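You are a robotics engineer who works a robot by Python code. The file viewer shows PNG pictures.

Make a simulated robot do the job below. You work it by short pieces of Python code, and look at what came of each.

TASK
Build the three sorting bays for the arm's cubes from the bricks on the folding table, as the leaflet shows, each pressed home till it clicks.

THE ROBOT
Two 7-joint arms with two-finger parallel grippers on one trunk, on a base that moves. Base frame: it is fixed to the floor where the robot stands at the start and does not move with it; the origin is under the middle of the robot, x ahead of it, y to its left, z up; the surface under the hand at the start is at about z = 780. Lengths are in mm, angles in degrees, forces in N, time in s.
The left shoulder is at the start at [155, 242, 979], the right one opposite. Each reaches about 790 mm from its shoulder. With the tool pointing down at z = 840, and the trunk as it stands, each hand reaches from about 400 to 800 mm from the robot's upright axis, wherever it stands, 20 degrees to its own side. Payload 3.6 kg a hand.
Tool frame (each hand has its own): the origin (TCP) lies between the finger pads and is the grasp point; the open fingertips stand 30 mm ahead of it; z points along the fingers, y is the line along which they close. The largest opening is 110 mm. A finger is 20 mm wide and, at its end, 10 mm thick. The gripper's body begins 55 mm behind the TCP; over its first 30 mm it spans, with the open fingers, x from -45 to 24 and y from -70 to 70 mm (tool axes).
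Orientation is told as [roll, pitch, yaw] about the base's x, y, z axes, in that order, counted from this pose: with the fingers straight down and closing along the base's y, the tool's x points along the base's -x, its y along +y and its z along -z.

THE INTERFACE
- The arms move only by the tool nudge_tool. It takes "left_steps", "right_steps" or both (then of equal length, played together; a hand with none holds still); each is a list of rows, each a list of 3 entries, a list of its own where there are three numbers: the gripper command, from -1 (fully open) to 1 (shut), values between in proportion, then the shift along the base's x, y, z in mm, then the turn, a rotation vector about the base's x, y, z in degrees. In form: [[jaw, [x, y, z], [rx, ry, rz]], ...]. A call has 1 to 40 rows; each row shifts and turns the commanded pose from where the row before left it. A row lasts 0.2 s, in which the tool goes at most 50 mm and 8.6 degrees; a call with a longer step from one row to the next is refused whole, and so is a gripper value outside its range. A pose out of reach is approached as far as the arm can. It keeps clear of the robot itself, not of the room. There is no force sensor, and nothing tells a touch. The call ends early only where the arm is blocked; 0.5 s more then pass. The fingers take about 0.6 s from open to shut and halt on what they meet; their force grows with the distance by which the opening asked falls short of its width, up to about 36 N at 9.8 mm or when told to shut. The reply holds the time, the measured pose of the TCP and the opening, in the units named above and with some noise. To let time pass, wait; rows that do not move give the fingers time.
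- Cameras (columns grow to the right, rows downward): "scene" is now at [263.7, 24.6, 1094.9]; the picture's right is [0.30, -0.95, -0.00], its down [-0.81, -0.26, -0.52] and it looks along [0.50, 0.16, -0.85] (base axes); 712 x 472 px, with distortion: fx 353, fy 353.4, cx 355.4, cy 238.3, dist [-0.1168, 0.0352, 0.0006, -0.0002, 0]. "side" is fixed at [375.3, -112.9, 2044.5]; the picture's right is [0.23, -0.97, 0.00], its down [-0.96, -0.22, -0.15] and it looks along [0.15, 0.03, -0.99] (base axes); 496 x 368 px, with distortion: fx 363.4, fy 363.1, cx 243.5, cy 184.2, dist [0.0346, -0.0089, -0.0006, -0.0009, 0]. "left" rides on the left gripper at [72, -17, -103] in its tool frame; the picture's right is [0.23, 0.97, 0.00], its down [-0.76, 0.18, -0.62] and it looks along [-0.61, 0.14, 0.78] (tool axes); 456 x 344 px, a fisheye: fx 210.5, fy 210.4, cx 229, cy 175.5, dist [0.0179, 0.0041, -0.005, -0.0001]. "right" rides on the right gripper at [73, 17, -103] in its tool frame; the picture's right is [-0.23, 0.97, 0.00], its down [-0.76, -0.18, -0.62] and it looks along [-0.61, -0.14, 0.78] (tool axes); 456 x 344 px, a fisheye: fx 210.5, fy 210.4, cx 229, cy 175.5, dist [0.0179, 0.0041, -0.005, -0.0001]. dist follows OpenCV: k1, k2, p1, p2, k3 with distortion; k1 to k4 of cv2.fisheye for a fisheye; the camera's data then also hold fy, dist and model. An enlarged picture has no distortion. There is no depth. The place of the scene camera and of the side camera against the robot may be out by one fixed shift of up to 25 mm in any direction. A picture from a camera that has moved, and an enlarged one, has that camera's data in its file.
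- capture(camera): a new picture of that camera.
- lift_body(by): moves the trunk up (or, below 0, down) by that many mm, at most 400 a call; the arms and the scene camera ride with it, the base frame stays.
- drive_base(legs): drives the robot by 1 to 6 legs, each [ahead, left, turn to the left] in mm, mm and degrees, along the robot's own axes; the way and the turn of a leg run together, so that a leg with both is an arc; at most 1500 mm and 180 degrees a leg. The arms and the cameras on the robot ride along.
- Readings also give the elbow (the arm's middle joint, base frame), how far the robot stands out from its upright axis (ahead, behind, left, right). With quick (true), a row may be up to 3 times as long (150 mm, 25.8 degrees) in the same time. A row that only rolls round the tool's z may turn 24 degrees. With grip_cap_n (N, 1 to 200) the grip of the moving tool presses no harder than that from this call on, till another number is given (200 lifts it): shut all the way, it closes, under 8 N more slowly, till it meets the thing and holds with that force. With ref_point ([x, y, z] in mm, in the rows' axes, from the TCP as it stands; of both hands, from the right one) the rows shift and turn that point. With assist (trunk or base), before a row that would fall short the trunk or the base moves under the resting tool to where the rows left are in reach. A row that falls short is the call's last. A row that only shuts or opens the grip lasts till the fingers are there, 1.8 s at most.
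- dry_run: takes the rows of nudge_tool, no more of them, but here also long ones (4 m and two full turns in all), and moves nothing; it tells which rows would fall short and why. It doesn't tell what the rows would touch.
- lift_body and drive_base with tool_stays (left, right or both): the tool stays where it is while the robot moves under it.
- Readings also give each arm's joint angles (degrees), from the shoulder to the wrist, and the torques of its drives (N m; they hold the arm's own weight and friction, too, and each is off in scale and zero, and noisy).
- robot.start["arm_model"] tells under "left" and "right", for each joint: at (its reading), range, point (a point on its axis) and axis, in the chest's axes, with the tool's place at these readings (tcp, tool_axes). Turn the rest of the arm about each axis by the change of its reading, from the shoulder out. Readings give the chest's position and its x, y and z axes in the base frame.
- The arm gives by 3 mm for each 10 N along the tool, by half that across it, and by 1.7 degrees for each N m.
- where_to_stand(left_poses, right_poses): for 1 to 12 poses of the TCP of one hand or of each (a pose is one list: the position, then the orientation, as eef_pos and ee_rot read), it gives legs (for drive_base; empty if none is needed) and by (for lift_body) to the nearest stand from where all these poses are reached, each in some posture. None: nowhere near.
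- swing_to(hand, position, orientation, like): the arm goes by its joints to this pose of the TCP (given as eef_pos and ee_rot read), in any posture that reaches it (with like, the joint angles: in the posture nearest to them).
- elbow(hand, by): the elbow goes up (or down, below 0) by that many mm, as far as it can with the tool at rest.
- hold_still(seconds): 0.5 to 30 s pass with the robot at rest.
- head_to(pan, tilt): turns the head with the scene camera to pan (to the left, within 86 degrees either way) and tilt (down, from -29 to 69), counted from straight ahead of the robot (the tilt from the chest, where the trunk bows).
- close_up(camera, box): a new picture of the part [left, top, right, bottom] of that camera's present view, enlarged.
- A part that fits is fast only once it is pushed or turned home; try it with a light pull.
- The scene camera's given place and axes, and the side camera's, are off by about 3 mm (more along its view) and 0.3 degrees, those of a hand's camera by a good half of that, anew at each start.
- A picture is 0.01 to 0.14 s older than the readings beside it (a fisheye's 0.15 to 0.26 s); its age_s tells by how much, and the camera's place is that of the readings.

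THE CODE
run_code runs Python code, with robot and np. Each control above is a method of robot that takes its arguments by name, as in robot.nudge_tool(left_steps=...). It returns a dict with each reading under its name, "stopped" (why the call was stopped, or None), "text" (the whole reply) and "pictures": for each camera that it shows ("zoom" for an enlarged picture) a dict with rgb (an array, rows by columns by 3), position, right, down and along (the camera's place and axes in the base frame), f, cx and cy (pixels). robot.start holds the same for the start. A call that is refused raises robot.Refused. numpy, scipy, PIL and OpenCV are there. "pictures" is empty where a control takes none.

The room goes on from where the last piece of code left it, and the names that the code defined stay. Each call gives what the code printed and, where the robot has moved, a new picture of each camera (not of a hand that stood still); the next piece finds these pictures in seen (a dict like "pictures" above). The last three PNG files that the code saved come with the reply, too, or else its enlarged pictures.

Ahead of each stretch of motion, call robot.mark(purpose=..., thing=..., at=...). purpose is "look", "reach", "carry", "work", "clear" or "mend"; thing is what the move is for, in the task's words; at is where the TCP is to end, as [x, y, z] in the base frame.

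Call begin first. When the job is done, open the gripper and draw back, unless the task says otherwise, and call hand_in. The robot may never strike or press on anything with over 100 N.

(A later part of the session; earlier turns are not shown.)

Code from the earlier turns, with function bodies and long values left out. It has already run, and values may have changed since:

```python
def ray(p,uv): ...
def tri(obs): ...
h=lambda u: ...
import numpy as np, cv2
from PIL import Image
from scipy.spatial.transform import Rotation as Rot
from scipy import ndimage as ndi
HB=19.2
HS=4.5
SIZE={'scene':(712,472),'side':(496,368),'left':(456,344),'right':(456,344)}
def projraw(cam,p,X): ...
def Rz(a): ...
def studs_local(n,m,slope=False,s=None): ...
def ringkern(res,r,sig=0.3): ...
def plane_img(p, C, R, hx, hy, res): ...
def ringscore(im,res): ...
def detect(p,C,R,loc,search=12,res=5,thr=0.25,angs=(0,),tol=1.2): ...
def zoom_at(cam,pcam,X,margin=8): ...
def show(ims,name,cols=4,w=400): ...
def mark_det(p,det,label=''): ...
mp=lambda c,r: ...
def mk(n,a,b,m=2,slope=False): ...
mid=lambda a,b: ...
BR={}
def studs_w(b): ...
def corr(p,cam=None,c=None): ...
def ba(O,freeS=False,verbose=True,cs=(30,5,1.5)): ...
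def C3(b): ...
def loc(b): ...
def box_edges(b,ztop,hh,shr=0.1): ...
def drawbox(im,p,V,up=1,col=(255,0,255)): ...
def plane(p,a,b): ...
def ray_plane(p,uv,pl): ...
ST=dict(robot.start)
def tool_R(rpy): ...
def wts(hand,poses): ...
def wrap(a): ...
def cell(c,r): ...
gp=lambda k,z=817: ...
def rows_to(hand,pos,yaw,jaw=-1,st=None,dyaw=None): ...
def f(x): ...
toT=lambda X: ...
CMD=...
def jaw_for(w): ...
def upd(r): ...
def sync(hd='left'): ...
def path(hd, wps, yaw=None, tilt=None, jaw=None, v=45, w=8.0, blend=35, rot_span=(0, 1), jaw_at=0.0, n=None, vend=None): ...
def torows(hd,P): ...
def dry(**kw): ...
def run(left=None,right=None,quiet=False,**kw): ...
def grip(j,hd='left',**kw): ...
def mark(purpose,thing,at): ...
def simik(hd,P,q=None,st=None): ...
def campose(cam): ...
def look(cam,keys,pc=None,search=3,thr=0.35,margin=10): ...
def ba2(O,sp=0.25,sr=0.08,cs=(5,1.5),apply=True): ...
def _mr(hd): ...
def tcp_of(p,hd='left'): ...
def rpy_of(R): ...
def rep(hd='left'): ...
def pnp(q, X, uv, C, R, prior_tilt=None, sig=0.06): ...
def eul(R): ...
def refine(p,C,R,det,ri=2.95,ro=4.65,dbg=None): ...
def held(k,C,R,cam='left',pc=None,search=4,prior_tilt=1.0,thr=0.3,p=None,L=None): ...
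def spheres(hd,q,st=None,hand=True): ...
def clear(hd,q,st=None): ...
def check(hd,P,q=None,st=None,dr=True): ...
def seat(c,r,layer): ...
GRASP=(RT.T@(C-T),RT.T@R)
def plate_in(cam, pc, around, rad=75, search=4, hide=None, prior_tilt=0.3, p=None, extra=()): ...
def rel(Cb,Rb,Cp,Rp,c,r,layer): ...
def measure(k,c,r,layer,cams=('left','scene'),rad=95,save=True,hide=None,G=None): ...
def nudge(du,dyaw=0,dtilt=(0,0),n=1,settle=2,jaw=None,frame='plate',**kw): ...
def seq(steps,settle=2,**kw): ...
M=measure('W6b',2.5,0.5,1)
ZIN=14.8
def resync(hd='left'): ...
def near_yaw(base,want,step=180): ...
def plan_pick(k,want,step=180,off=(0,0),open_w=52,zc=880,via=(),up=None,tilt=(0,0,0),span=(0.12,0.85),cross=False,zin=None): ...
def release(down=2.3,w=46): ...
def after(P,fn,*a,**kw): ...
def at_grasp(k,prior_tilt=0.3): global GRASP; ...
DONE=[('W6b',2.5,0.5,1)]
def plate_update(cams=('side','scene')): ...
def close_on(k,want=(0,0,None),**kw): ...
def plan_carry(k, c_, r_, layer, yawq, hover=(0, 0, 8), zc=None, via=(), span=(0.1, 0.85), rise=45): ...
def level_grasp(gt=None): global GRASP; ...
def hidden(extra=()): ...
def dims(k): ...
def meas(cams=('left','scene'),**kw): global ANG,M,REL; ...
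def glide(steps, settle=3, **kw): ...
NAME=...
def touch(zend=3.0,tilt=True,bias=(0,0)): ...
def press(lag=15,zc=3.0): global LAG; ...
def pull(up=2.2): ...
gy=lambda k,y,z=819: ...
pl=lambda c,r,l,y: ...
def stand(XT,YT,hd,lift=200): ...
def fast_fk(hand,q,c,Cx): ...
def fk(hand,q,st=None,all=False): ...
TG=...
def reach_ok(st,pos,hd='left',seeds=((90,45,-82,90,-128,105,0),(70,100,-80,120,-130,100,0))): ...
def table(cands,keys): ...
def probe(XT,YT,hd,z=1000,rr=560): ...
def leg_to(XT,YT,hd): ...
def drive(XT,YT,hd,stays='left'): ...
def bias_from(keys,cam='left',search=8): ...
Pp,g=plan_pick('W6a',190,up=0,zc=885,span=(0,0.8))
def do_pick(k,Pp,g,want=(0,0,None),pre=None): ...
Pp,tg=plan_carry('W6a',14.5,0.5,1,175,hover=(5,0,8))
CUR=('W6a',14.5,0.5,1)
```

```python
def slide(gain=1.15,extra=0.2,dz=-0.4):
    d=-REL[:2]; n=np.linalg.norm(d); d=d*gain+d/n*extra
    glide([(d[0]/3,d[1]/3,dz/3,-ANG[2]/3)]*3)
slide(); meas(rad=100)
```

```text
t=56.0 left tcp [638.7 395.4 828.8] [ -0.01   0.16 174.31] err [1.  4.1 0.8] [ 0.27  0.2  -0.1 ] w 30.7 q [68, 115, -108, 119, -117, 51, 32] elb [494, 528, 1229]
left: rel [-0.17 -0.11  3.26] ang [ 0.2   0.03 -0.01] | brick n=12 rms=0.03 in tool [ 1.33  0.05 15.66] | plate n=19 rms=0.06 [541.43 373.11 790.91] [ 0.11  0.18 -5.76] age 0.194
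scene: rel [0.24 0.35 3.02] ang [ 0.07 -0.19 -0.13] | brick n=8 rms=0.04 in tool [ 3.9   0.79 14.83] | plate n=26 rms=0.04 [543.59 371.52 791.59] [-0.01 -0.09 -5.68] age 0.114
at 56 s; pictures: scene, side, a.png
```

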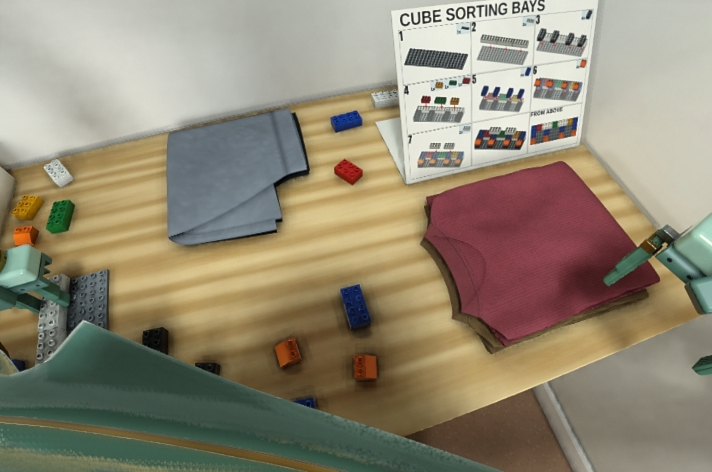

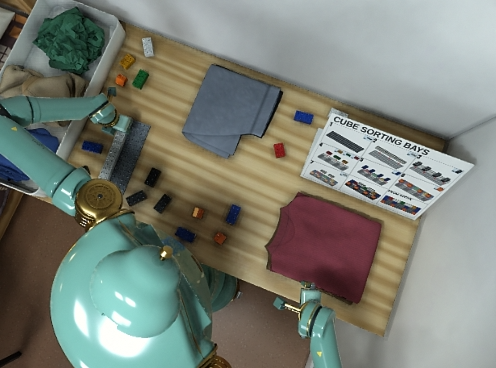

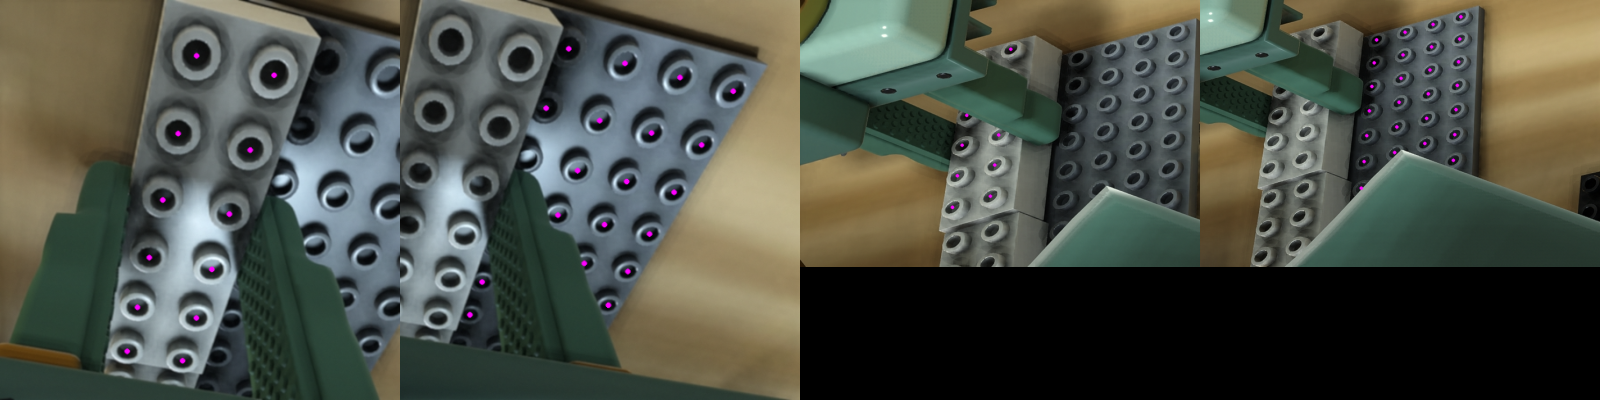

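```python
press(zc=2.6); meas(rad=100)
if REL[2]<0.8:
    pull(); meas(rad=100)
```

```text
t=57.5 left tcp [637.8 394.8 826.3] [ -0.17   0.37 174.26] err [ 0.1  3.5 15.9] [ 0.41 -0.02 -0.16] w 30.7 q [70, 114, -110, 118, -118, 51, 32] elb [494, 530, 1224]
[-3.4, -1.72, -3.19, 1.66, 0.47, -0.6, 0.07]
left: rel [-0.16 -0.05  0.13] ang [ 0.3  -0.16  0.09] | brick n=12 rms=0.04 in tool [ 1.38  0.02 15.53] | plate n=19 rms=0.07 [540.51 372.77 792.02] [-0.02  0.35 -5.92] age 0.192
scene: rel [-0.09 -0.17  0.12] ang [ 0.31 -0.03 -0.  ] | brick n=8 rms=0.03 in tool [ 4.19  0.88 15.34] | plate n=26 rms=0.03 [543.39 371.33 791.54] [-0.06 -0.08 -5.69] age 0.112
t=58.8 left tcp [639.  394.  827.3] [  0.02   0.2  174.34] err [ 1.3  2.7 -0.2] [ 0.23  0.17 -0.08] w 30.7 q [69, 115, -109, 119, -117, 52, 32] elb [489, 527, 1229]
left: rel [-0.18 -0.03  0.13] ang [ 0.32 -0.16  0.09] | brick n=12 rms=0.04 in tool [ 1.38  0.04 15.52] | plate n=19 rms=0.07 [541.73 371.65 793.44] [-0.21  0.49 -5.84] age 0.19
scene: rel [ 0.11  0.1  -0.21] ang [ 0.18 -0.13 -0.1 ] | brick n=8 rms=0.03 in tool [ 3.98 -0.17 14.05] | plate n=26 rms=0.04 [544.24 371.2  794.56] [-0.29  0.04 -5.68] age 0.11
at 59 s; pictures: scene, side, a.png
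```

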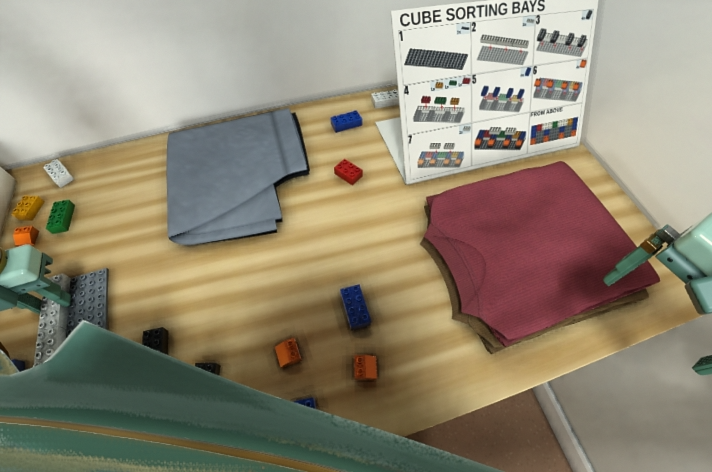

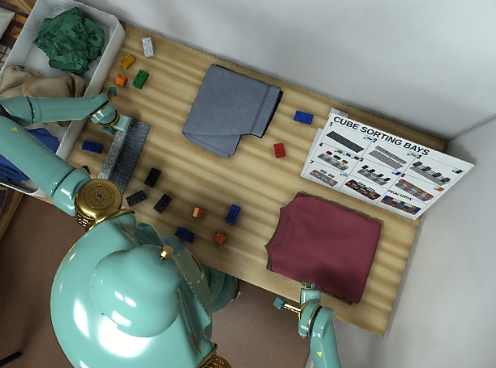

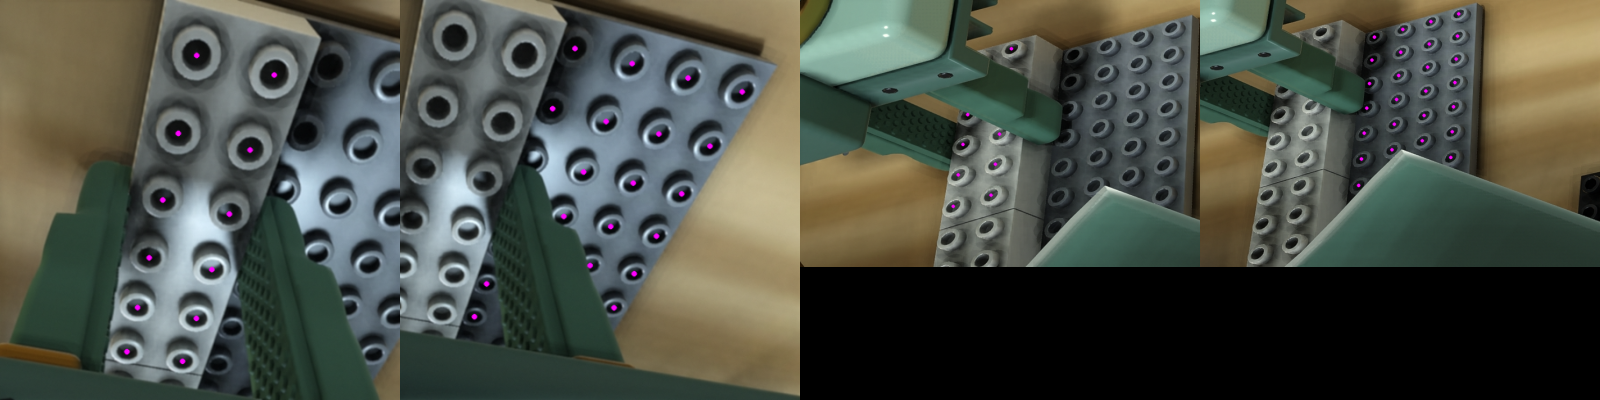

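```python
lib9=r'''
def asm_studs(extra=()):
    Hh=np.zeros((18,6),int); no=np.zeros((18,6),bool); boxes=[]
    for k,c_,r_,l in DONE:
        n,w=dims(k)
        for c in range(18):
            for r in range(6):
                if abs(c-c_)<n/2 and abs(r-r_)<w/2:
                    Hh[c,r]=max(Hh[c,r],l); no[c,r]=(k[0]=='O' and r==5)
        u,v=(c_-8.5)*16,(2.5-r_)*16
        boxes.append((np.array([u-n*8,v-w*8,HB*(l-1)-HS]),np.array([u+n*8,v+w*8,HB*l-HS])))
    L=[((c-8.5)*16,(2.5-r)*16,HB*Hh[c,r]) for c in range(18) for r in range(6) if not no[c,r]]
    return np.array(L),boxes
def hit(o,X,lo,hi):
    d=X-o
    with np.errstate(divide='ignore',invalid='ignore'):
        t0=(lo-o)/d; t1=(hi-o)/d
    a=np.minimum(t0,t1).max(-1); b=np.maximum(t0,t1).min(-1)
    return (a<b)&(b>0)&(a<0.999)
def visible(o,L,boxes,Cp,Rp,bodies):
    ring=np.array([[2.5,0,0],[-2.5,0,0],[0,2.5,0],[0,-2.5,0]]); X=L[:,None,:]+ring; W=Cp+X@Rp.T
    h_=np.zeros(X.shape[:2],bool); ol=Rp.T@(o-Cp)
    for lo,hi in boxes: h_|=hit(ol,X,lo,hi)
    for C,R,lo,hi in bodies: h_|=hit(R.T@(o-C),(W-C)@R,np.array(lo),np.array(hi))
    return ~h_.any(1)
def hand_bodies(T,RT,w):
    B=[(T,RT,[-45,-70,-85],[22,70,-55])]
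    for s in(1,-1):
        for t,z0,z1 in((9,5,30),(15,-55,5)):
            y=sorted([s*w/2,s*(w/2+t)]); B.append((T,RT,[-11,y[0],z0],[11,y[1],z1]))
    return B
def asm_in(cam,pc,around,bodies=(),rad=90,search=5,prior_tilt=0.25,C0=None,R0_=None):
    b=BR['PL']; Cp=C3(b) if C0 is None else C0; Rp=Rz(b['yaw']) if R0_ is None else R0_
    L,boxes=asm_studs(); W=Cp+L@Rp.T; q0=corr(pc,cam)
    uv=projraw(cam,q0,W); Wd,Hd=SIZE[cam]
    m=(np.linalg.norm(W[:,:2]-around[:2],axis=1)<rad)&visible(q0['position'],L,boxes,Cp,Rp,bodies)&(uv[:,0]>8)&(uv[:,0]<Wd-8)&(uv[:,1]>8)&(uv[:,1]<Hd-8)
    L=L[m]; uv=uv[m]
    # one enlarged picture per cluster, so that each stays sharp
    groups=[np.arange(len(L))]
    lim=(135,135) if cam in('left','right') else (Wd/4,Hd/4)
    for it in range(3):
        g2=[]
        for g in groups:
            e=np.ptp(uv[g],axis=0)/lim; ax=e.argmax()
            if e.max()>1: s=uv[g,ax]<(uv[g,ax].min()+uv[g,ax].max())/2; g2+=[g[s],g[~s]]
            else: g2.append(g)
        groups=g2
    pics=[zoom_at(cam,q0,Cp+L[g]@Rp.T,margin=12) for g in groups]
    items=[(p,g[L[g,2]==z]) for p,g in zip(pics,groups) if p is not None for z in np.unique(L[g,2])]
    res=5; n=int(search*res); Tt=np.zeros((2*n+1,2*n+1))
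    for p,g in items:
        c0=L[g].mean(0); l=L[g]-c0
        im,ok,nx,ny=plane_img(corr(p),Cp+Rp@c0,Rp,np.abs(l[:,0]).max()+search+8,np.abs(l[:,1]).max()+search+8,res)
        sc=ndi.maximum_filter(np.maximum(ringscore(im,res),0)**2*ok,5)
        for a in l:
            cx,cy=int(round(a[0]*res))+nx,int(round(a[1]*res))+ny; Tt+=sc[cy-n:cy+n+1,cx-n:cx+n+1]
    i,j=np.unravel_index(ndi.gaussian_filter(Tt,1).argmax(),Tt.shape); Cp=Cp+Rp@np.array([(j-n)/res,(i-n)/res,0])
    cm=L.mean(0)
    for it in range(2):
        X=[];D=[];dets=[]
        for p,g in items:
            q=corr(p); c0=L[g].mean(0)
            d=detect(q,Cp+Rp@c0,Rp,L[g]-c0,search=0.2 if it else 0.8,thr=0.35,tol=0.7 if it else 1.4); d=refine(q,Cp+Rp@c0,Rp,d); dets.append((p,d))
            for a in d: X.append(L[g][a[0]]-cm); D.append(ray(q,a[1]))
        if len(X)<4: raise RuntimeError('too few studs')
        C1,Rp,rms,sd=pnp(q0['position'],np.array(X),np.array(D),Cp+Rp@cm,Rp,prior_tilt); Cp=C1-Rp@cm
    ims=[mark_det(p,[a for pp,d in dets if pp is p for a in d]) for p in pics if p is not None]
    return Cp,Rp,ims,len(X),rms,sd
def meas(cams=('left','scene'),rad=90,search=5):
    global M,REL,ANG
    k,c,r,layer=CUR; T,RT=tcp_of(campose('left')); ims=[]; M={}; wt=[]
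    for cam in cams:
        pc=campose(cam)
        try:
            Cb,Rb,p,d,rms,sd=held(k,T+RT@GRASP[0],RT@GRASP[1],cam=cam,pc=pc,search=2 if cam=='left' else 5,prior_tilt=0.7 if BR[k]['n']>2 else 0.2)
            if len(d)<min(4,len(loc(BR[k]))): raise RuntimeError('brick hidden')
            b=BR[k]; hb=(Cb,Rb,[-b['n']*8,-16,-23.7],[b['n']*8,16,-3])
            Cp,Rp,im2,n2,rms2,sd2=asm_in(cam,pc,Cb,[hb]+hand_bodies(T,RT,ST['left_grip_width']+1),rad=rad,search=search)
        except Exception as e:
            print(cam,'failed',repr(e)[:80]); continue
        ims+=[mark_det(p,d)]+im2[:3]
        t,a=rel(Cb,Rb,Cp,Rp,c,r,layer)
        print(f"{cam}: rel {t.round(2)} ang {a.round(2)} | brick n={len(d)} rms={rms:.2f} sd={sd[:3].round(2)} in tool {(RT.T@(Cb-T)).round(2)} | asm n={n2} rms={rms2:.2f} {Cp.round(2)} {eul(Rp).round(2)}")
        if rms<0.15 and rms2<0.2 and n2>=6:
            M[cam]=(t,a,Cb,Rb,Cp,Rp); wt.append(1/(sd[:3]@sd[:3]+sd2[:3]@sd2[:3]+0.03))
    if ims: show(ims,'a.png',4,350)
    REL=np.average([v[0] for v in M.values()],0,wt); ANG=np.average([v[1] for v in M.values()],0,wt)
    print('REL',REL.round(2),ANG.round(2))
    return REL
def plate_update(cams=('side','scene'),rad=200):
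    T,RT=tcp_of(campose('left')); out=[]
    for cam in cams:
        try:
            pc=campose(cam); Cp,Rp,ims,n,rms,sd=asm_in(cam,pc,C3(BR['PL']),hand_bodies(T,RT,ST['left_grip_width']),rad=rad,search=6,prior_tilt=0.05)
            o=corr(pc,cam)['position']; Cz=o+(Cp-o)*(BR['PL']['z']-o[2])/(Cp[2]-o[2])
            print(cam,'plate',Cp.round(2),Cz.round(2),eul(Rp).round(2),n,round(rms,2))
            if n>=12 and rms<0.25: out.append((Cz,eul(Rp)[2]))
        except Exception as e: print(cam,'failed',repr(e)[:80])
    if out: BR['PL'].update(x=out[0][0][0],y=out[0][0][1],yaw=out[0][1])
'''
exec(lib9)
meas()
DONE.append(CUR); resync()
BR['PL'].update(x=543.3,y=373.0,yaw=-5.66)
Pr=release(down=2.8)
Pp,g=after(Pr,plan_pick,'K1',120,zc=890)
check('left',Pr+Pp); print(g)
```

```text
left: rel [-0.01 -0.07  0.09] ang [ 0.35  0.09 -0.02] | brick n=12 rms=0.04 sd=[0.09 0.02 0.18] in tool [ 1.38  0.04 15.53] | asm n=12 rms=0.02 [541.68 371.5  793.09] [-0.25  0.25 -5.73]
scene: rel [-0.01 -0.05 -0.01] ang [ 0.16 -0.12 -0.09] | brick n=8 rms=0.03 sd=[0.66 0.64 0.88] in tool [ 3.97 -0.16 14.03] | asm n=28 rms=0.04 [544.36 371.34 794.34] [-0.29  0.02 -5.69]
REL [-0.01 -0.07  0.08] [ 0.34  0.08 -0.03]
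15 rows; end q [73, 143, -137, 126, -124, 32, -34] maxerr 0.2 elb [336, 547, 1270] clear {'tray': 6, 'clothes': 5} every row is in reach
[455.60168109 505.27501101 819.43006185]
at 59 s; pictures: scene, side, a.png
```

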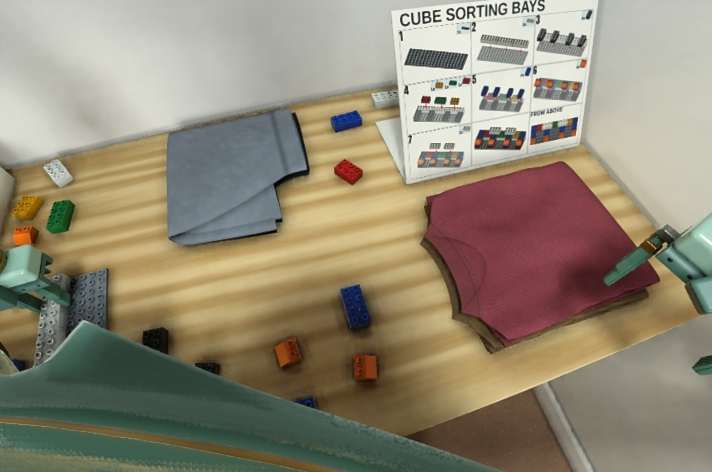

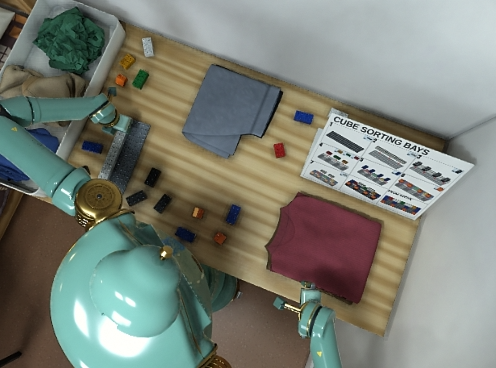

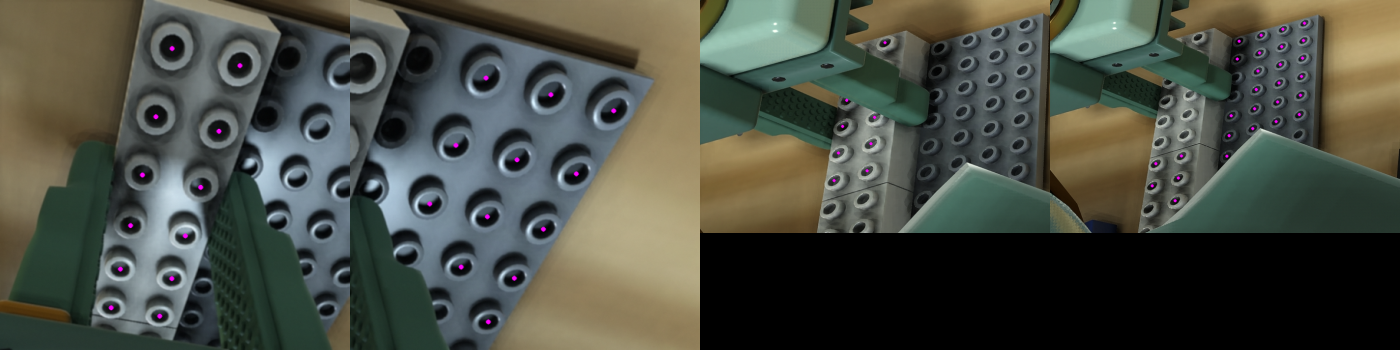

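```python
def table(cands,keys):
    print(' '*19+' '.join(f'{k:4}' for k in keys))
    for lift,hd,XT,YT in cands:
        st=stand(XT,YT,hd,lift); o=[reach_ok(st,TG[k]) for k in keys]
        print(f'{lift} {hd:4} {XT:4} {YT:4} '+' '.join(f'{(str(int(a[2])) if a[0]=="O" else a[0]):4}' for a in o))
TG['pR']=[*cell(3,0.5),860]
table([(200,hd,XT,YT) for hd,XT in((-5,0),(-5,40),(-15,20),(-15,50),(-25,20),(-25,50),(-25,80),(-33,50),(-33,80)) for YT in(-20,50,120)],['K1','K2','K3','K4','p0','p5','p11','p16','R','pR','B1','B2','B4','O2','O3','O4'])
```

```text
K1   K2   K3   K4   p0   p5   p11  p16  R    pR   B1   B2   B4   O2   O3   O4  
200   -5    0  -20 50   31   28   23   31   38   37   x    x    40   45   13   24   21   18   16  
200   -5    0   50 43   27   23   21   23   34   35   35   x    35   41   15   22   21   20   12  
200   -5    0  120 36   26   20   20   18   31   33   34   x    29   37   17   7    22   14   11  
200   -5   40  -20 52   29   21   20   24   38   37   37   x    37   47   9    22   18   15   10  
200   -5   40   50 42   25   17   17   15   31   35   35   x    28   42   11   23   19   18   5   
200   -5   40  120 31   23   16   17   10   26   32   33   x    21   37   14   10   20   14   4   
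200  -15   20  -20 50   33   19   16   22   37   43   40   x    36   58   6    22   18   14   8   
200  -15   20   50 40   27   14   16   13   28   39   38   x    25   50   9    23   18   17   n4  
200  -15   20  120 29   24   13   16   6    22   35   36   x    18   43   13   23   20   20   n4  
200  -15   50  -20 46   28   14   11   18   31   44   41   x    31   60   n4   20   14   12   5   
200  -15   50   50 36   24   9    10   8    22   39   38   x    20   51   5    21   15   15   x   
200  -15   50  120 25   21   7    12   n4   16   35   36   x    12   42   10   23   18   18   x   
200  -25   20  -20 35   27   14   10   20   33   52   48   x    33   48   x    20   13   11   6   
200  -25   20   50 36   23   8    9    9    23   44   44   x    22   51   4    22   16   15   x   
200  -25   20  120 26   22   6    11   n4   16   37   40   x    13   43   9    23   17   18   x   
200  -25   50  -20 32   22   10   5    16   28   47   50   x    29   44   x    18   8    8    n4  
200  -25   50   50 32   17   4    4    5    18   37   45   x    17   46   n5   20   12   13   x   
200  -25   50  120 22   16   n4   6    x    10   30   40   x    8    37   6    22   15   17   x   
200  -25   80  -20 28   17   6    n4   13   23   41   51   32   24   40   x    15   n4   4    n4  
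200  -25   80   50 28   12   n4   x    n4   13   31   46   x    13   42   x    18   8    10   x   
200  -25   80  120 19   11   x    n4   x    5    23   40   x    4    32   c    21   12   15   x   
200  -33   50  -20 21   19   9    n4   8    22   37   50   33   17   30   x    16   n4   n5   4   
200  -33   50   50 21   13   n4   n4   5    16   34   52   f    17   36   x    18   7    10   x   
200  -33   50  120 23   11   x    n4   x    7    26   44   x    6    36   n5   21   12   15   x   
200  -33   80  -20 17   14   6    x    4    17   32   45   32   12   28   x    12   x    c    n4  
200  -33   80   50 17   8    x    x    n4   12   28   45   32   13   31   x    16   n4   7    x   
200  -33   80  120 20   6    x    x    x    n4   20   37   x    n4   31   c    19   9    13   x
at 59 s; pictures: none, as the robot has not moved
```

```python
Pr=release(down=2.8)
Pu=after(Pr,path,'left',[[*CMD['left']['pos'][:2],880],[600,345,895]],jaw=jaw_for(52),jaw_at=0.3,blend=25)
mark('clear',NAME[CUR[0]],Pu[-1][0]); run(left=Pr+Pu)
mark('reach',NAME['K2'],[BR['K2']['x'],BR['K2']['y'],819])
r=drive(15,30,-8)
plate_update(('scene','side'))
bias_from(['K1','K2','K3','K4'],'scene',search=6)
Image.fromarray(np.zeros((8,8,3),np.uint8)).save('a.png')
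```

```text
t=60.8 left tcp [598.8 346.1 895.3] [ -0.06   0.22 174.27] err [-1.2  1.1  0.3] [ 0.08 -0.02 -0.07] w 52.5 q [67, 123, -97, 138, -122, 64, 38] elb [460, 534, 1259]
leg [ -76.8 -140.3   34.9]
base [14.5, 26.1, -7.3] T [11. 28.  0.] chest [72.9, 22.7, 1185.8] out [631.0, 296.0, 553.0, 586.0]
t=66.5 left tcp [598.6 353.7 893.3] [  0.14   0.19 175.16] err [-1.4  8.7 -1.7] [-0.11  0.03  0.82] w 52.5 q [80, 57, -80, 82, -130, 99, -4] elb [338, 482, 1122]
scene plate [542.81 372.41 791.72] [542.84 372.43 791.68] [ 0.07 -0.07 -5.54] 103 0.07
side plate [542.18 372.69 791.6 ] [542.17 372.66 791.68] [ 0.03 -0.17 -5.55] 82 0.12
scene K1 vs map [ 0.2 -0.6  0.6] [ 0.6 -0.1  0. ] -0.07 8 0.02
scene K2 vs map [-0.1 -0.7  0.5] [ 0.3 -0.5  0. ] -0.06 8 0.02
scene K3 vs map [ 0.7 -0.2 -0.2] [ 0.6 -0.3  0. ] -0.03 8 0.02
scene K4 vs map [ 0.3 -0.4  0.2] [ 0.4 -0.4 -0. ] -0.06 8 0.02
at 67 s; pictures: scene, right, left, side, a.png
```

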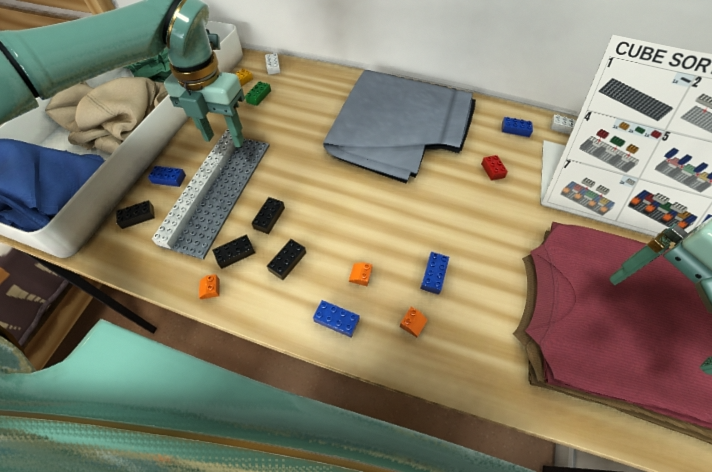

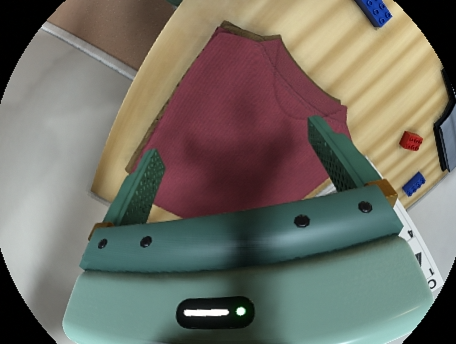

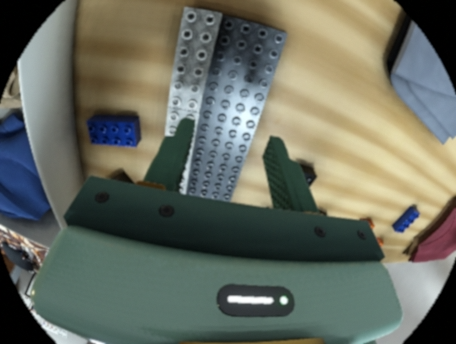

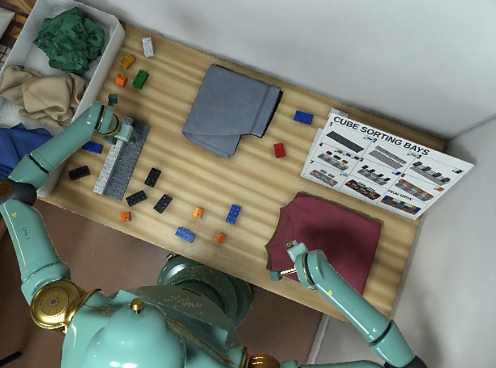

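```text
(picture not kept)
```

```python
Pp,g=plan_pick('K2',170,up=0,zc=885,span=(0,0.8))
check('left',Pp)
do_pick('K2',Pp,g)
CUR=('K2',16.5,3.5,1); BIAS=np.array([-0.5,0,-0.7])
Pp,tg=plan_carry(*CUR,85,hover=(0,-5,8))
q=check('left',Pp); print(tg)
```

```text
9 rows; end q [68, 55, -82, 104, -139, 92, 19] maxerr 0.2 elb [329, 474, 1083] clear {} every row is in reach
t=68.6 left tcp [496.3 251.3 818.6] [  0.01  -0.14 169.18] err [-3.4 -0.5 -0.8] [0.02 0.14 0.25] w 52.5 q [67, 55, -82, 105, -140, 92, 20] elb [325, 476, 1084]
K2 in tool [ 2.55 -0.83 14.83] yaw diff -0.54 n 8 rms 0.024 vs map [-0.8 -0.1 -0.9]
t=69.4 left tcp [499.8 250.9 819.2] [ -0.    -0.09 168.59] err [-2.5 -1.2 -0.2] [ 0.02  0.09 -0.34] w 30.3 q [68, 55, -82, 104, -139, 92, 19] elb [329, 472, 1080]
K2 in tool [ 0.61  0.04 14.36] yaw diff 0.01 n 8 rms 0.026 vs map [ 0.8 -1.   0.2]
18 rows; end q [82, 37, -92, 47, -117, 87, -104] maxerr 0.2 elb [396, 393, 1108] clear {} every row is in reach
[667.81340337 339.75377972 832.54413642]
at 69 s; pictures: scene, left, side, a.png
```

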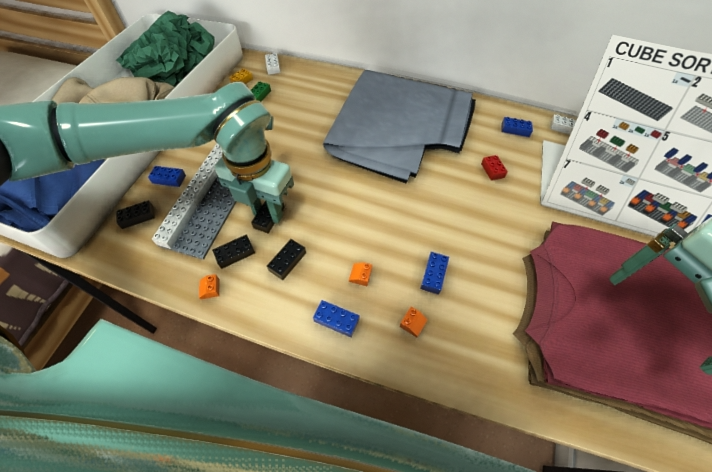

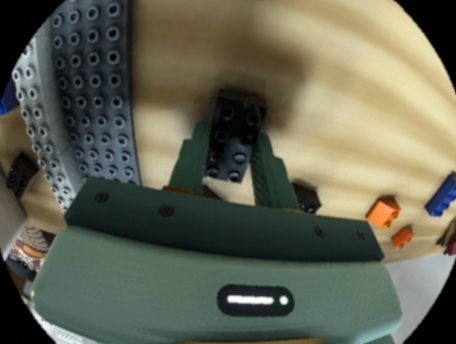

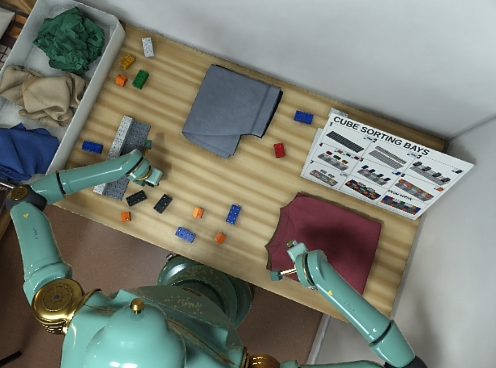

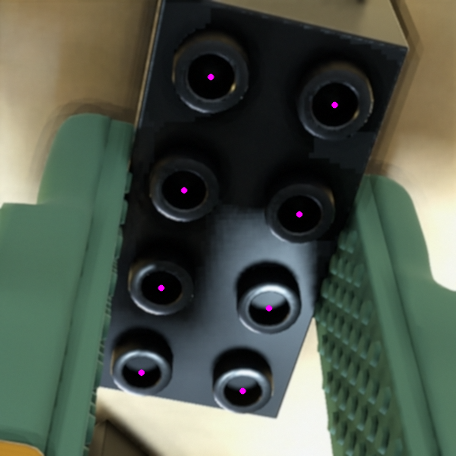

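```python
mark('carry',NAME[CUR[0]],tg); run(left=Pp); meas()
```

```text
t=73.1 left tcp [668.9 341.8 833.7] [ 0.36 -0.06 84.71] err [1.1 2.1 1.1] [-0.    0.37  0.27] w 30.3 q [82, 38, -91, 47, -117, 87, -104] elb [395, 395, 1109]
left: rel [ 0.34 -1.81  8.89] ang [0.21 0.24 0.37] | brick n=8 rms=0.03 sd=[0.03 0.16 0.27] in tool [ 0.56  0.06 14.67] | asm n=14 rms=0.03 [542.74 371.76 791.05] [ 0.11  0.04 -5.68]
scene: rel [ 0.12 -1.63  9.2 ] ang [0.1  0.42 0.56] | brick n=4 rms=0.06 sd=[1.9  1.12 1.83] in tool [-0.84  0.18 13.87] | asm n=27 rms=0.04 [542.88 372.57 791.46] [ 0.05  0.01 -5.51]
REL [ 0.34 -1.81  8.89] [0.21 0.24 0.38]
at 73 s; pictures: scene, left, side, a.png
```

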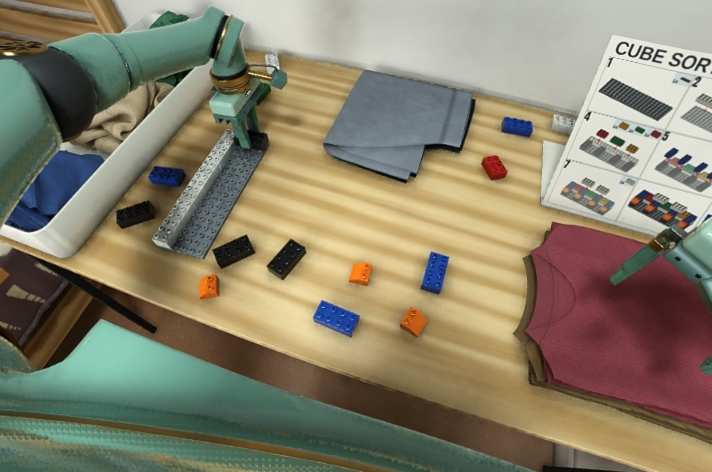

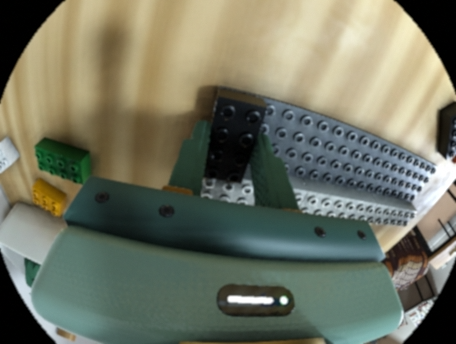

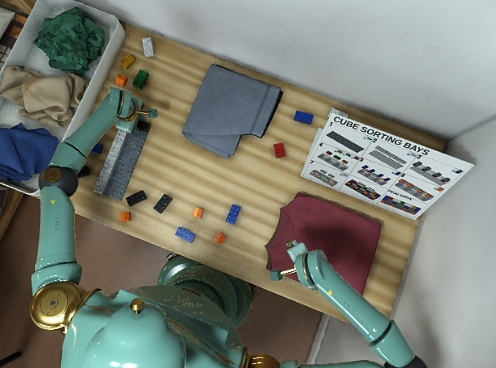

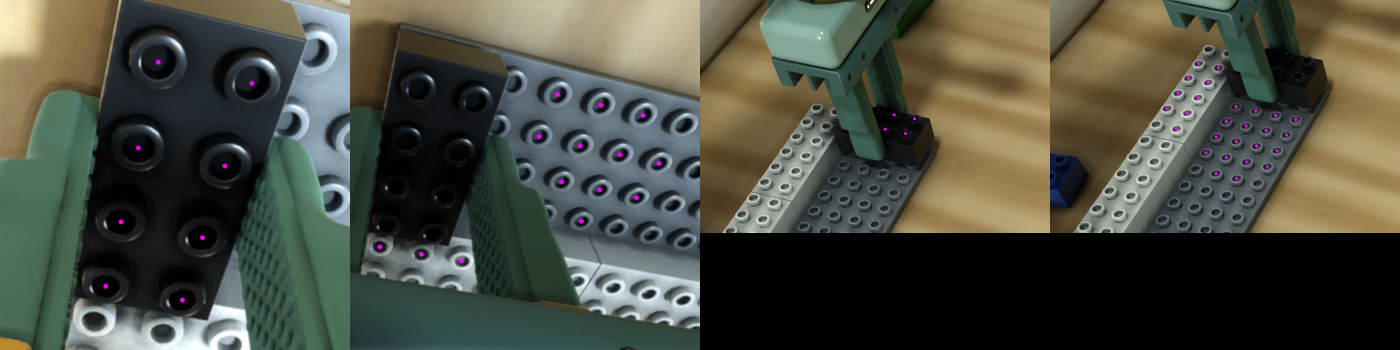

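```python
lib10=r'''
ZC=[3.0]
def settle_in(cams=('left','scene'),maxit=3,first=True):
    if first: touch(); ZC[0]=3.0; meas(cams)
    for i in range(maxit+1):
        lat=np.linalg.norm(REL[:2])
        if REL[2]<4.75 and (lat<0.33 or (REL[2]<3.8 and lat<0.55)): return True
        if i==maxit or lat>4: break
        dz=-0.3 if REL[2]<4.75 else -(REL[2]-3.8)
        slide(dz=dz) if lat>=0.33 else glide([(0,0,dz)])
        ZC[0]=min(ZC[0]-0.3,3.0); meas(cams)
    return False
def home(lag=13,cams=('left','scene')):
    global LAG,LIFT
    press(lag=lag,zc=ZC[0]); meas(cams)
    if REL[2]>0.8: print('NOT HOME'); return False
    z0={c:(v[2][2]) for c,v in M.items()}
    pull(); meas(cams)
    LIFT=np.mean([M[c][2][2]-z0[c] for c in M if c in z0]); print('brick rose by',round(LIFT,1))
    if REL[2]>0.8: print('CAME FREE'); return False
    DONE.append(CUR); resync()
    v=M.get('scene') or M['left']
    return True
'''
exec(lib10)
ok=settle_in()
if ok: print(home())
```

```text
t=74.6 left tcp [668.5 344.4 829.2] [-0.26  0.21 84.38] err [1.  2.6 2.5] [-0.09 -0.    0.31] w 30.3 q [82, 38, -91, 46, -117, 86, -105] elb [392, 396, 1104]
left: rel [ 0.45 -0.07  4.09] ang [-0.11 -0.26 -0.08] | brick n=8 rms=0.03 sd=[0.03 0.16 0.27] in tool [ 0.57  0.07 14.66] | asm n=14 rms=0.03 [542.18 372.26 791.16] [ 0.17 -0.05 -5.55]
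scene: rel [-0.24 -0.5   4.92] ang [-0.16 -0.11  0.11] | brick n=5 rms=0.01 sd=[1.6  0.97 1.57] in tool [ 0.28 -0.29 13.83] | asm n=27 rms=0.04 [543.24 372.73 791.27] [ 0.06  0.02 -5.5 ]
REL [ 0.44 -0.08  4.11] [-0.11 -0.25 -0.08]
t=75.9 left tcp [668.5 343.1 828.7] [-0.41  0.24 84.28] err [1.7 1.2 2.3] [-0.13 -0.15  0.13] w 30.3 q [82, 38, -91, 46, -117, 86, -104] elb [392, 396, 1104]
left: rel [-0.12  0.19  3.59] ang [-0.1  -0.34  0.15] | brick n=8 rms=0.03 sd=[0.03 0.16 0.27] in tool [ 0.58  0.06 14.63] | asm n=15 rms=0.03 [542.94 371.37 791.03] [ 0.12 -0.12 -5.89]
scene: rel [-3.53 -2.27  7.34] ang [-0.36  0.02  0.23] | brick n=5 rms=0.06 sd=[1.62 0.98 1.59] in tool [ 2.27  2.52 10.76] | asm n=29 rms=0.04 [543.83 371.75 791.43] [ 0.09  0.01 -5.75]
REL [-0.19  0.13  3.68] [-0.1  -0.33  0.15]
t=77.4 left tcp [668.3 342.  824.7] [-0.33  0.08 84.32] err [ 1.5  0.1 14.1] [ 0.03 -0.09  0.17] w 30.3 q [81, 37, -91, 44, -116, 85, -105] elb [393, 389, 1102]
[4.64, -1.06, 0.41, 0.66, 0.57, -0.21, 0.11]
left: rel [-0.04  0.01 -0.06] ang [ 0.19 -0.31  0.04] | brick n=8 rms=0.02 sd=[0.03 0.15 0.27] in tool [ 0.64  0.03 14.52] | asm n=15 rms=0.03 [542.62 370.21 791.23] [ 0.2   0.06 -5.77]
scene: rel [-0.63 -0.47  0.65] ang [ 0.24 -0.18  0.25] | brick n=5 rms=0.06 sd=[1.65 0.99 1.62] in tool [-0.66 -0.63 13.65] | asm n=23 rms=0.03 [543.99 371.59 791.22] [ 0.07 -0.   -5.68]
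REL [-0.06  0.   -0.04] [ 0.19 -0.31  0.05]
t=79.3 left tcp [666.5 342.8 826.5] [-0.61  0.45 84.34] err [-0.3  0.9  0.6] [-0.36 -0.32  0.2 ] w 30.3 q [81, 38, -91, 47, -117, 85, -104] elb [393, 393, 1106]
left: rel [ 0.15  0.02 -0.12] ang [0.15 0.14 0.01] | brick n=8 rms=0.02 sd=[0.03 0.15 0.27] in tool [ 0.64  0.02 14.52] | asm n=15 rms=0.01 [540.89 370.64 791.36] [-0.15 -0.66 -5.72]
scene: rel [-2.85 -2.27  3.23] ang [0.13 0.53 0.38] | brick n=5 rms=0.03 sd=[1.59 0.96 1.57] in tool [ 0.58 -0.28 10.27] | asm n=24 rms=0.04 [544.38 372.52 792.28] [-0.14 -0.66 -5.65]
REL [ 0.09 -0.03 -0.05] [0.15 0.14 0.02]
brick rose by 3.5
True
at 79 s; pictures: scene, left, side, a.png
```

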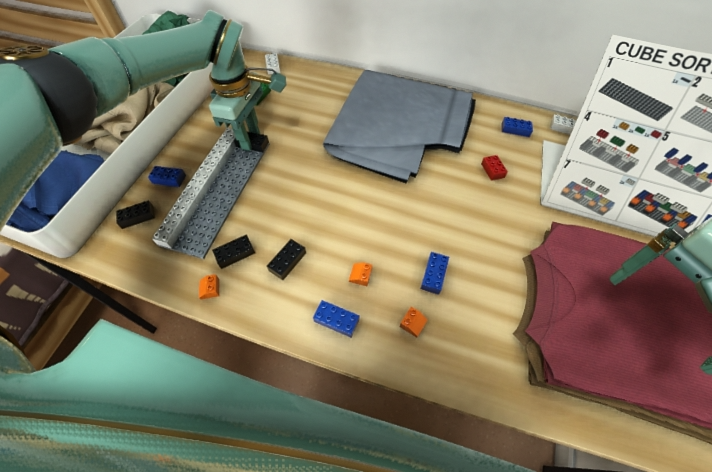

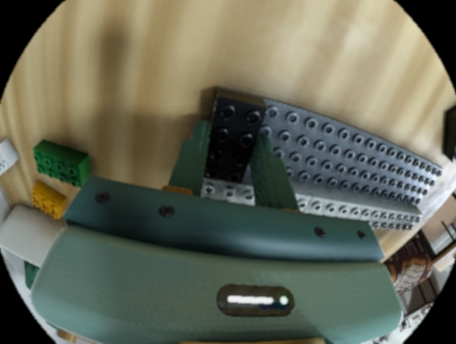

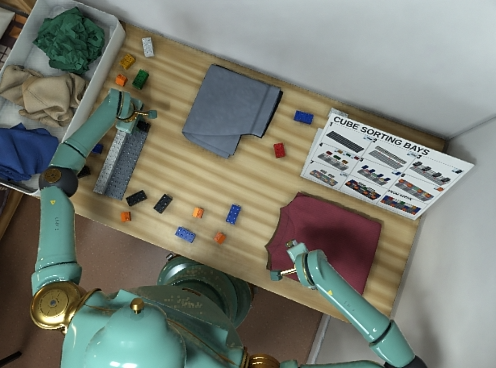

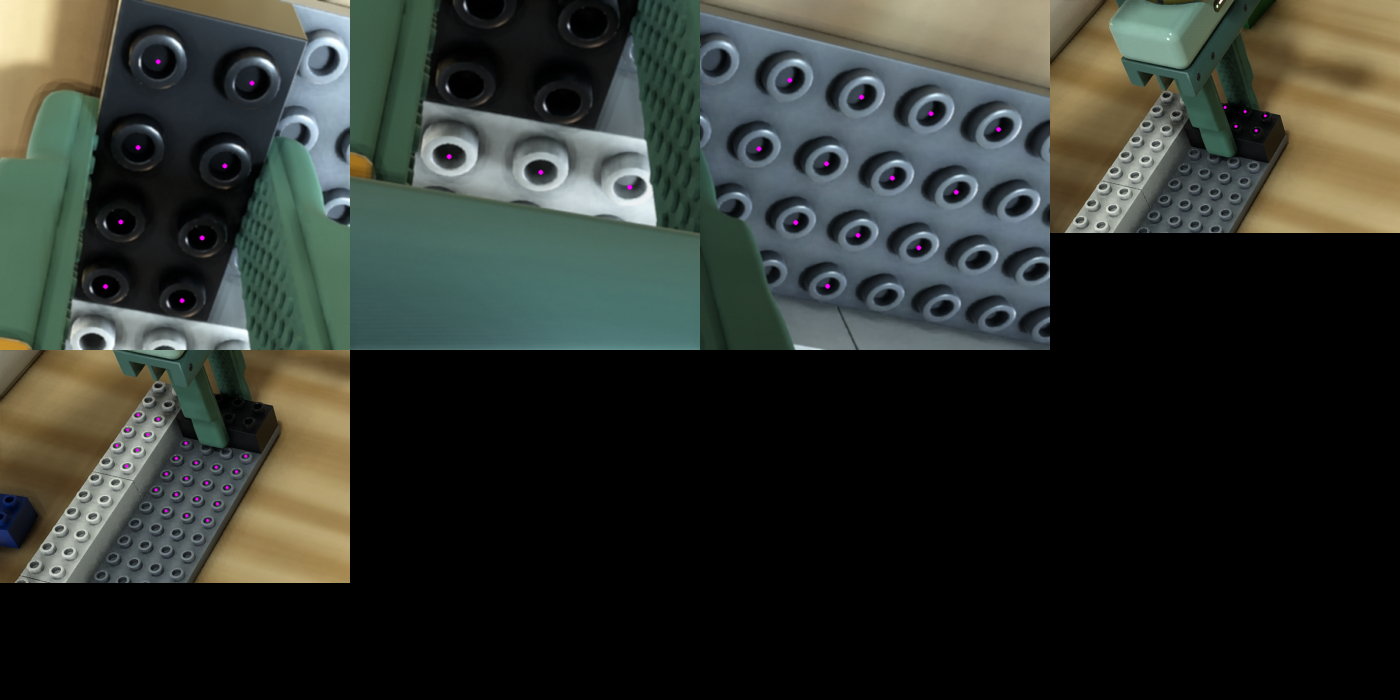

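```python
LC=('left',)
def fetch(k,want,cur,yawq,hover,down=2.6,zc=885,**kw):
    global CUR,Pp,tg
    Pr=release(down=down)
    Pp,g=after(Pr,plan_pick,k,want,zc=zc,**kw)
    check('left',Pr+Pp); t=dry(left=Pr+Pp)
    if 'every row' not in t: raise RuntimeError(t)
    do_pick(k,Pp,g,pre=Pr)
    plate_update(('scene','side'))
    CUR=(k,)+tuple(cur)
    bring(yawq,hover)
def bring(yawq,hover,**kw):
    global Pp,tg
    Pp,tg=plan_carry(*CUR,yawq,hover=hover,**kw)
    check('left',Pp); t=dry(left=Pp)
    if 'every row' not in t: raise RuntimeError(t)
    mark('carry',NAME[CUR[0]],tg); run(left=Pp); meas(LC,search=6)
fetch('K4',150,(11.5,3.5,1),85,(0,-6,8))
```

```text
18 rows; end q [67, 52, -88, 120, -148, 97, 25] maxerr 0.2 elb [333, 463, 1070] clear {} every row is in reach
t=83.3 left tcp [418.5 195.  821.6] [  0.48  -0.32 156.9 ] err [-0.2  2.2  2.1] [-0.32  0.49  0.18] w 52.6 q [67, 53, -87, 121, -147, 96, 25] elb [331, 466, 1072]
K4 in tool [ 0.83  3.14 19.03] yaw diff -0.36 n 8 rms 0.042 vs map [-0.8 -1.2 -2.1]
Traceback (most recent call last):
  File "code69", line 19, in <module>
    fetch('K4',150,(11.5,3.5,1),85,(0,-6,8))
    ~~~~~^^^^^^^^^^^^^^^^^^^^^^^^^^^^^^^^^^^
  File "code69", line 9, in fetch
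    do_pick(k,Pp,g,pre=Pr)
    ~~~~~~~^^^^^^^^^^^^^^^
  File "code58", line 7, in do_pick
    if np.linalg.norm(GRASP[0]-w)>5: raise RuntimeError('off by more than 5 mm')
                                     ^^^^^^^^^^^^^^^^^^^^^^^^^^^^^^^^^^^^^^^^^^^
RuntimeError: off by more than 5 mm
at 83 s; pictures: scene, left, side, a.png
```

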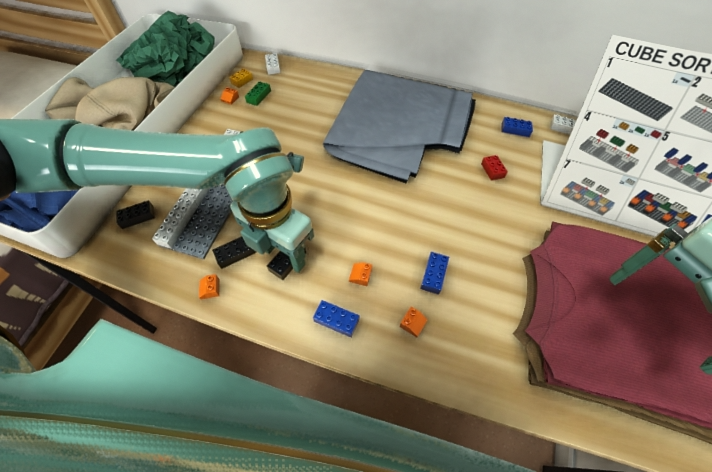

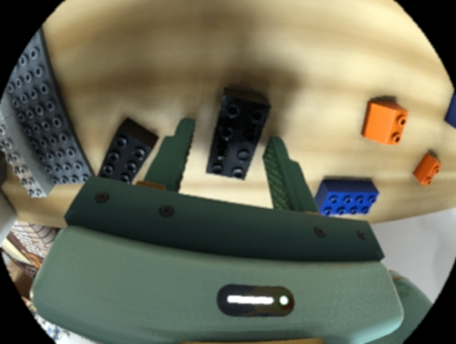

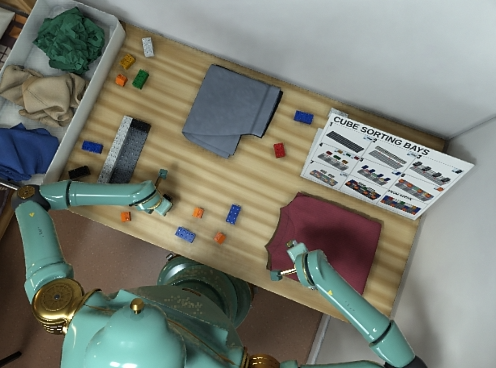

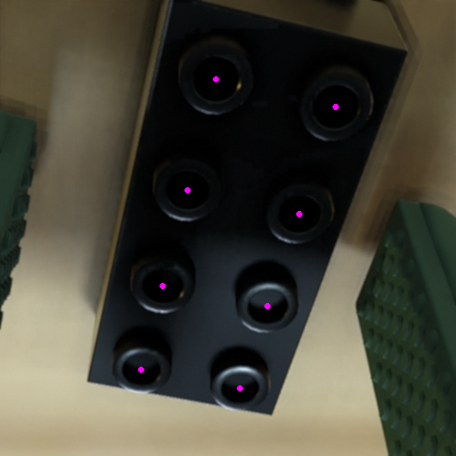

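```python
def resync(hd='left',gain=1.0):
    c=CMD[hd]; c['pos']=c['pos']+gain*(ST[hd+'_T']-c['pos'])
    Q=Rot.from_rotvec(gain*Rot.from_matrix(ST[hd+'_R']@c['R'].T).as_rotvec()).as_matrix()
    c['R']=Q@c['R']; c['yaw']=c['yaw']+wrap(rpy_of(c['R'])[2]-c['yaw'])
def home(lag=13,cams=('left',)):
    global LAG,LIFT
    press(lag=lag,zc=ZC[0]); meas(cams)
    if REL[2]>0.8: print('NOT HOME'); return False
    z0=M['left'][2][2]
    pull(); meas(cams)
    print('brick rose by',round(M['left'][2][2]-z0,1))
    if REL[2]>0.8: print('CAME FREE'); return False
    DONE.append(CUR)
    return True
def do_pick(k,Pp,g,want=(0,0,None),pre=None):
    if pre: mark('clear',NAME[CUR[0]],pre[-1][0]); run(left=pre,quiet=True)
    mark('reach',NAME[k],g); run(left=Pp)
    im=at_grasp(k); Image.fromarray(im).save('a.png')
    w=np.array([want[0],want[1],want[2] or ZIN])
    if np.linalg.norm(GRASP[0]-w)>8: raise RuntimeError('off by more than 8 mm')
    im=close_on(k,want); level_grasp(); resync(gain=0.5); Image.fromarray(im).save('a.png')
mark('reach',NAME['K4'],CMD['left']['pos']-[0,0,4])
im=close_on('K4'); level_grasp(); resync(gain=0.7)
plate_update(('scene','side'))
CUR=('K4',11.5,3.5,1)
bring(85,(0,-6,8))
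```

```text
t=84.2 left tcp [419.9 191.5 818.8] [  0.33  -0.31 156.85] err [1.7 1.9 3.6] [-0.18  0.42  0.13] w 30.5 q [66, 52, -87, 120, -147, 96, 25] elb [332, 462, 1069]
K4 in tool [-1.93  0.05 13.74] yaw diff -0.29 n 8 rms 0.049 vs map [-0.6 -0.7  0.4]
scene plate [543.29 371.57 791.92] [543.46 371.73 791.68] [-0.02  0.03 -5.63] 55 0.05
side plate [542.84 372.1  791.2 ] [542.78 371.92 791.68] [-0.02  0.02 -5.62] 90 0.13
16 rows; end q [82, 54, -94, 79, -121, 84, -86] maxerr 0.2 elb [348, 468, 1120] clear {} every row is in reach
t=87.5 left tcp [587.7 342.3 830.4] [ 0.36 -0.47 84.54] err [-0.8 -0.8 -1.5] [ 0.16  0.02 -0.11] w 30.5 q [81, 54, -93, 79, -122, 84, -86] elb [348, 464, 1120]
left: rel [-0.27 -6.97  6.38] ang [0.2  0.57 0.63] | brick n=8 rms=0.02 sd=[0.03 0.17 0.27] in tool [-1.89  0.08 13.79] | asm n=29 rms=0.06 [542.89 372.47 791.04] [ 0.23 -0.12 -6.32]
REL [-0.27 -6.97  6.38] [0.2  0.57 0.63]
at 88 s; pictures: scene, left, side, a.png
```

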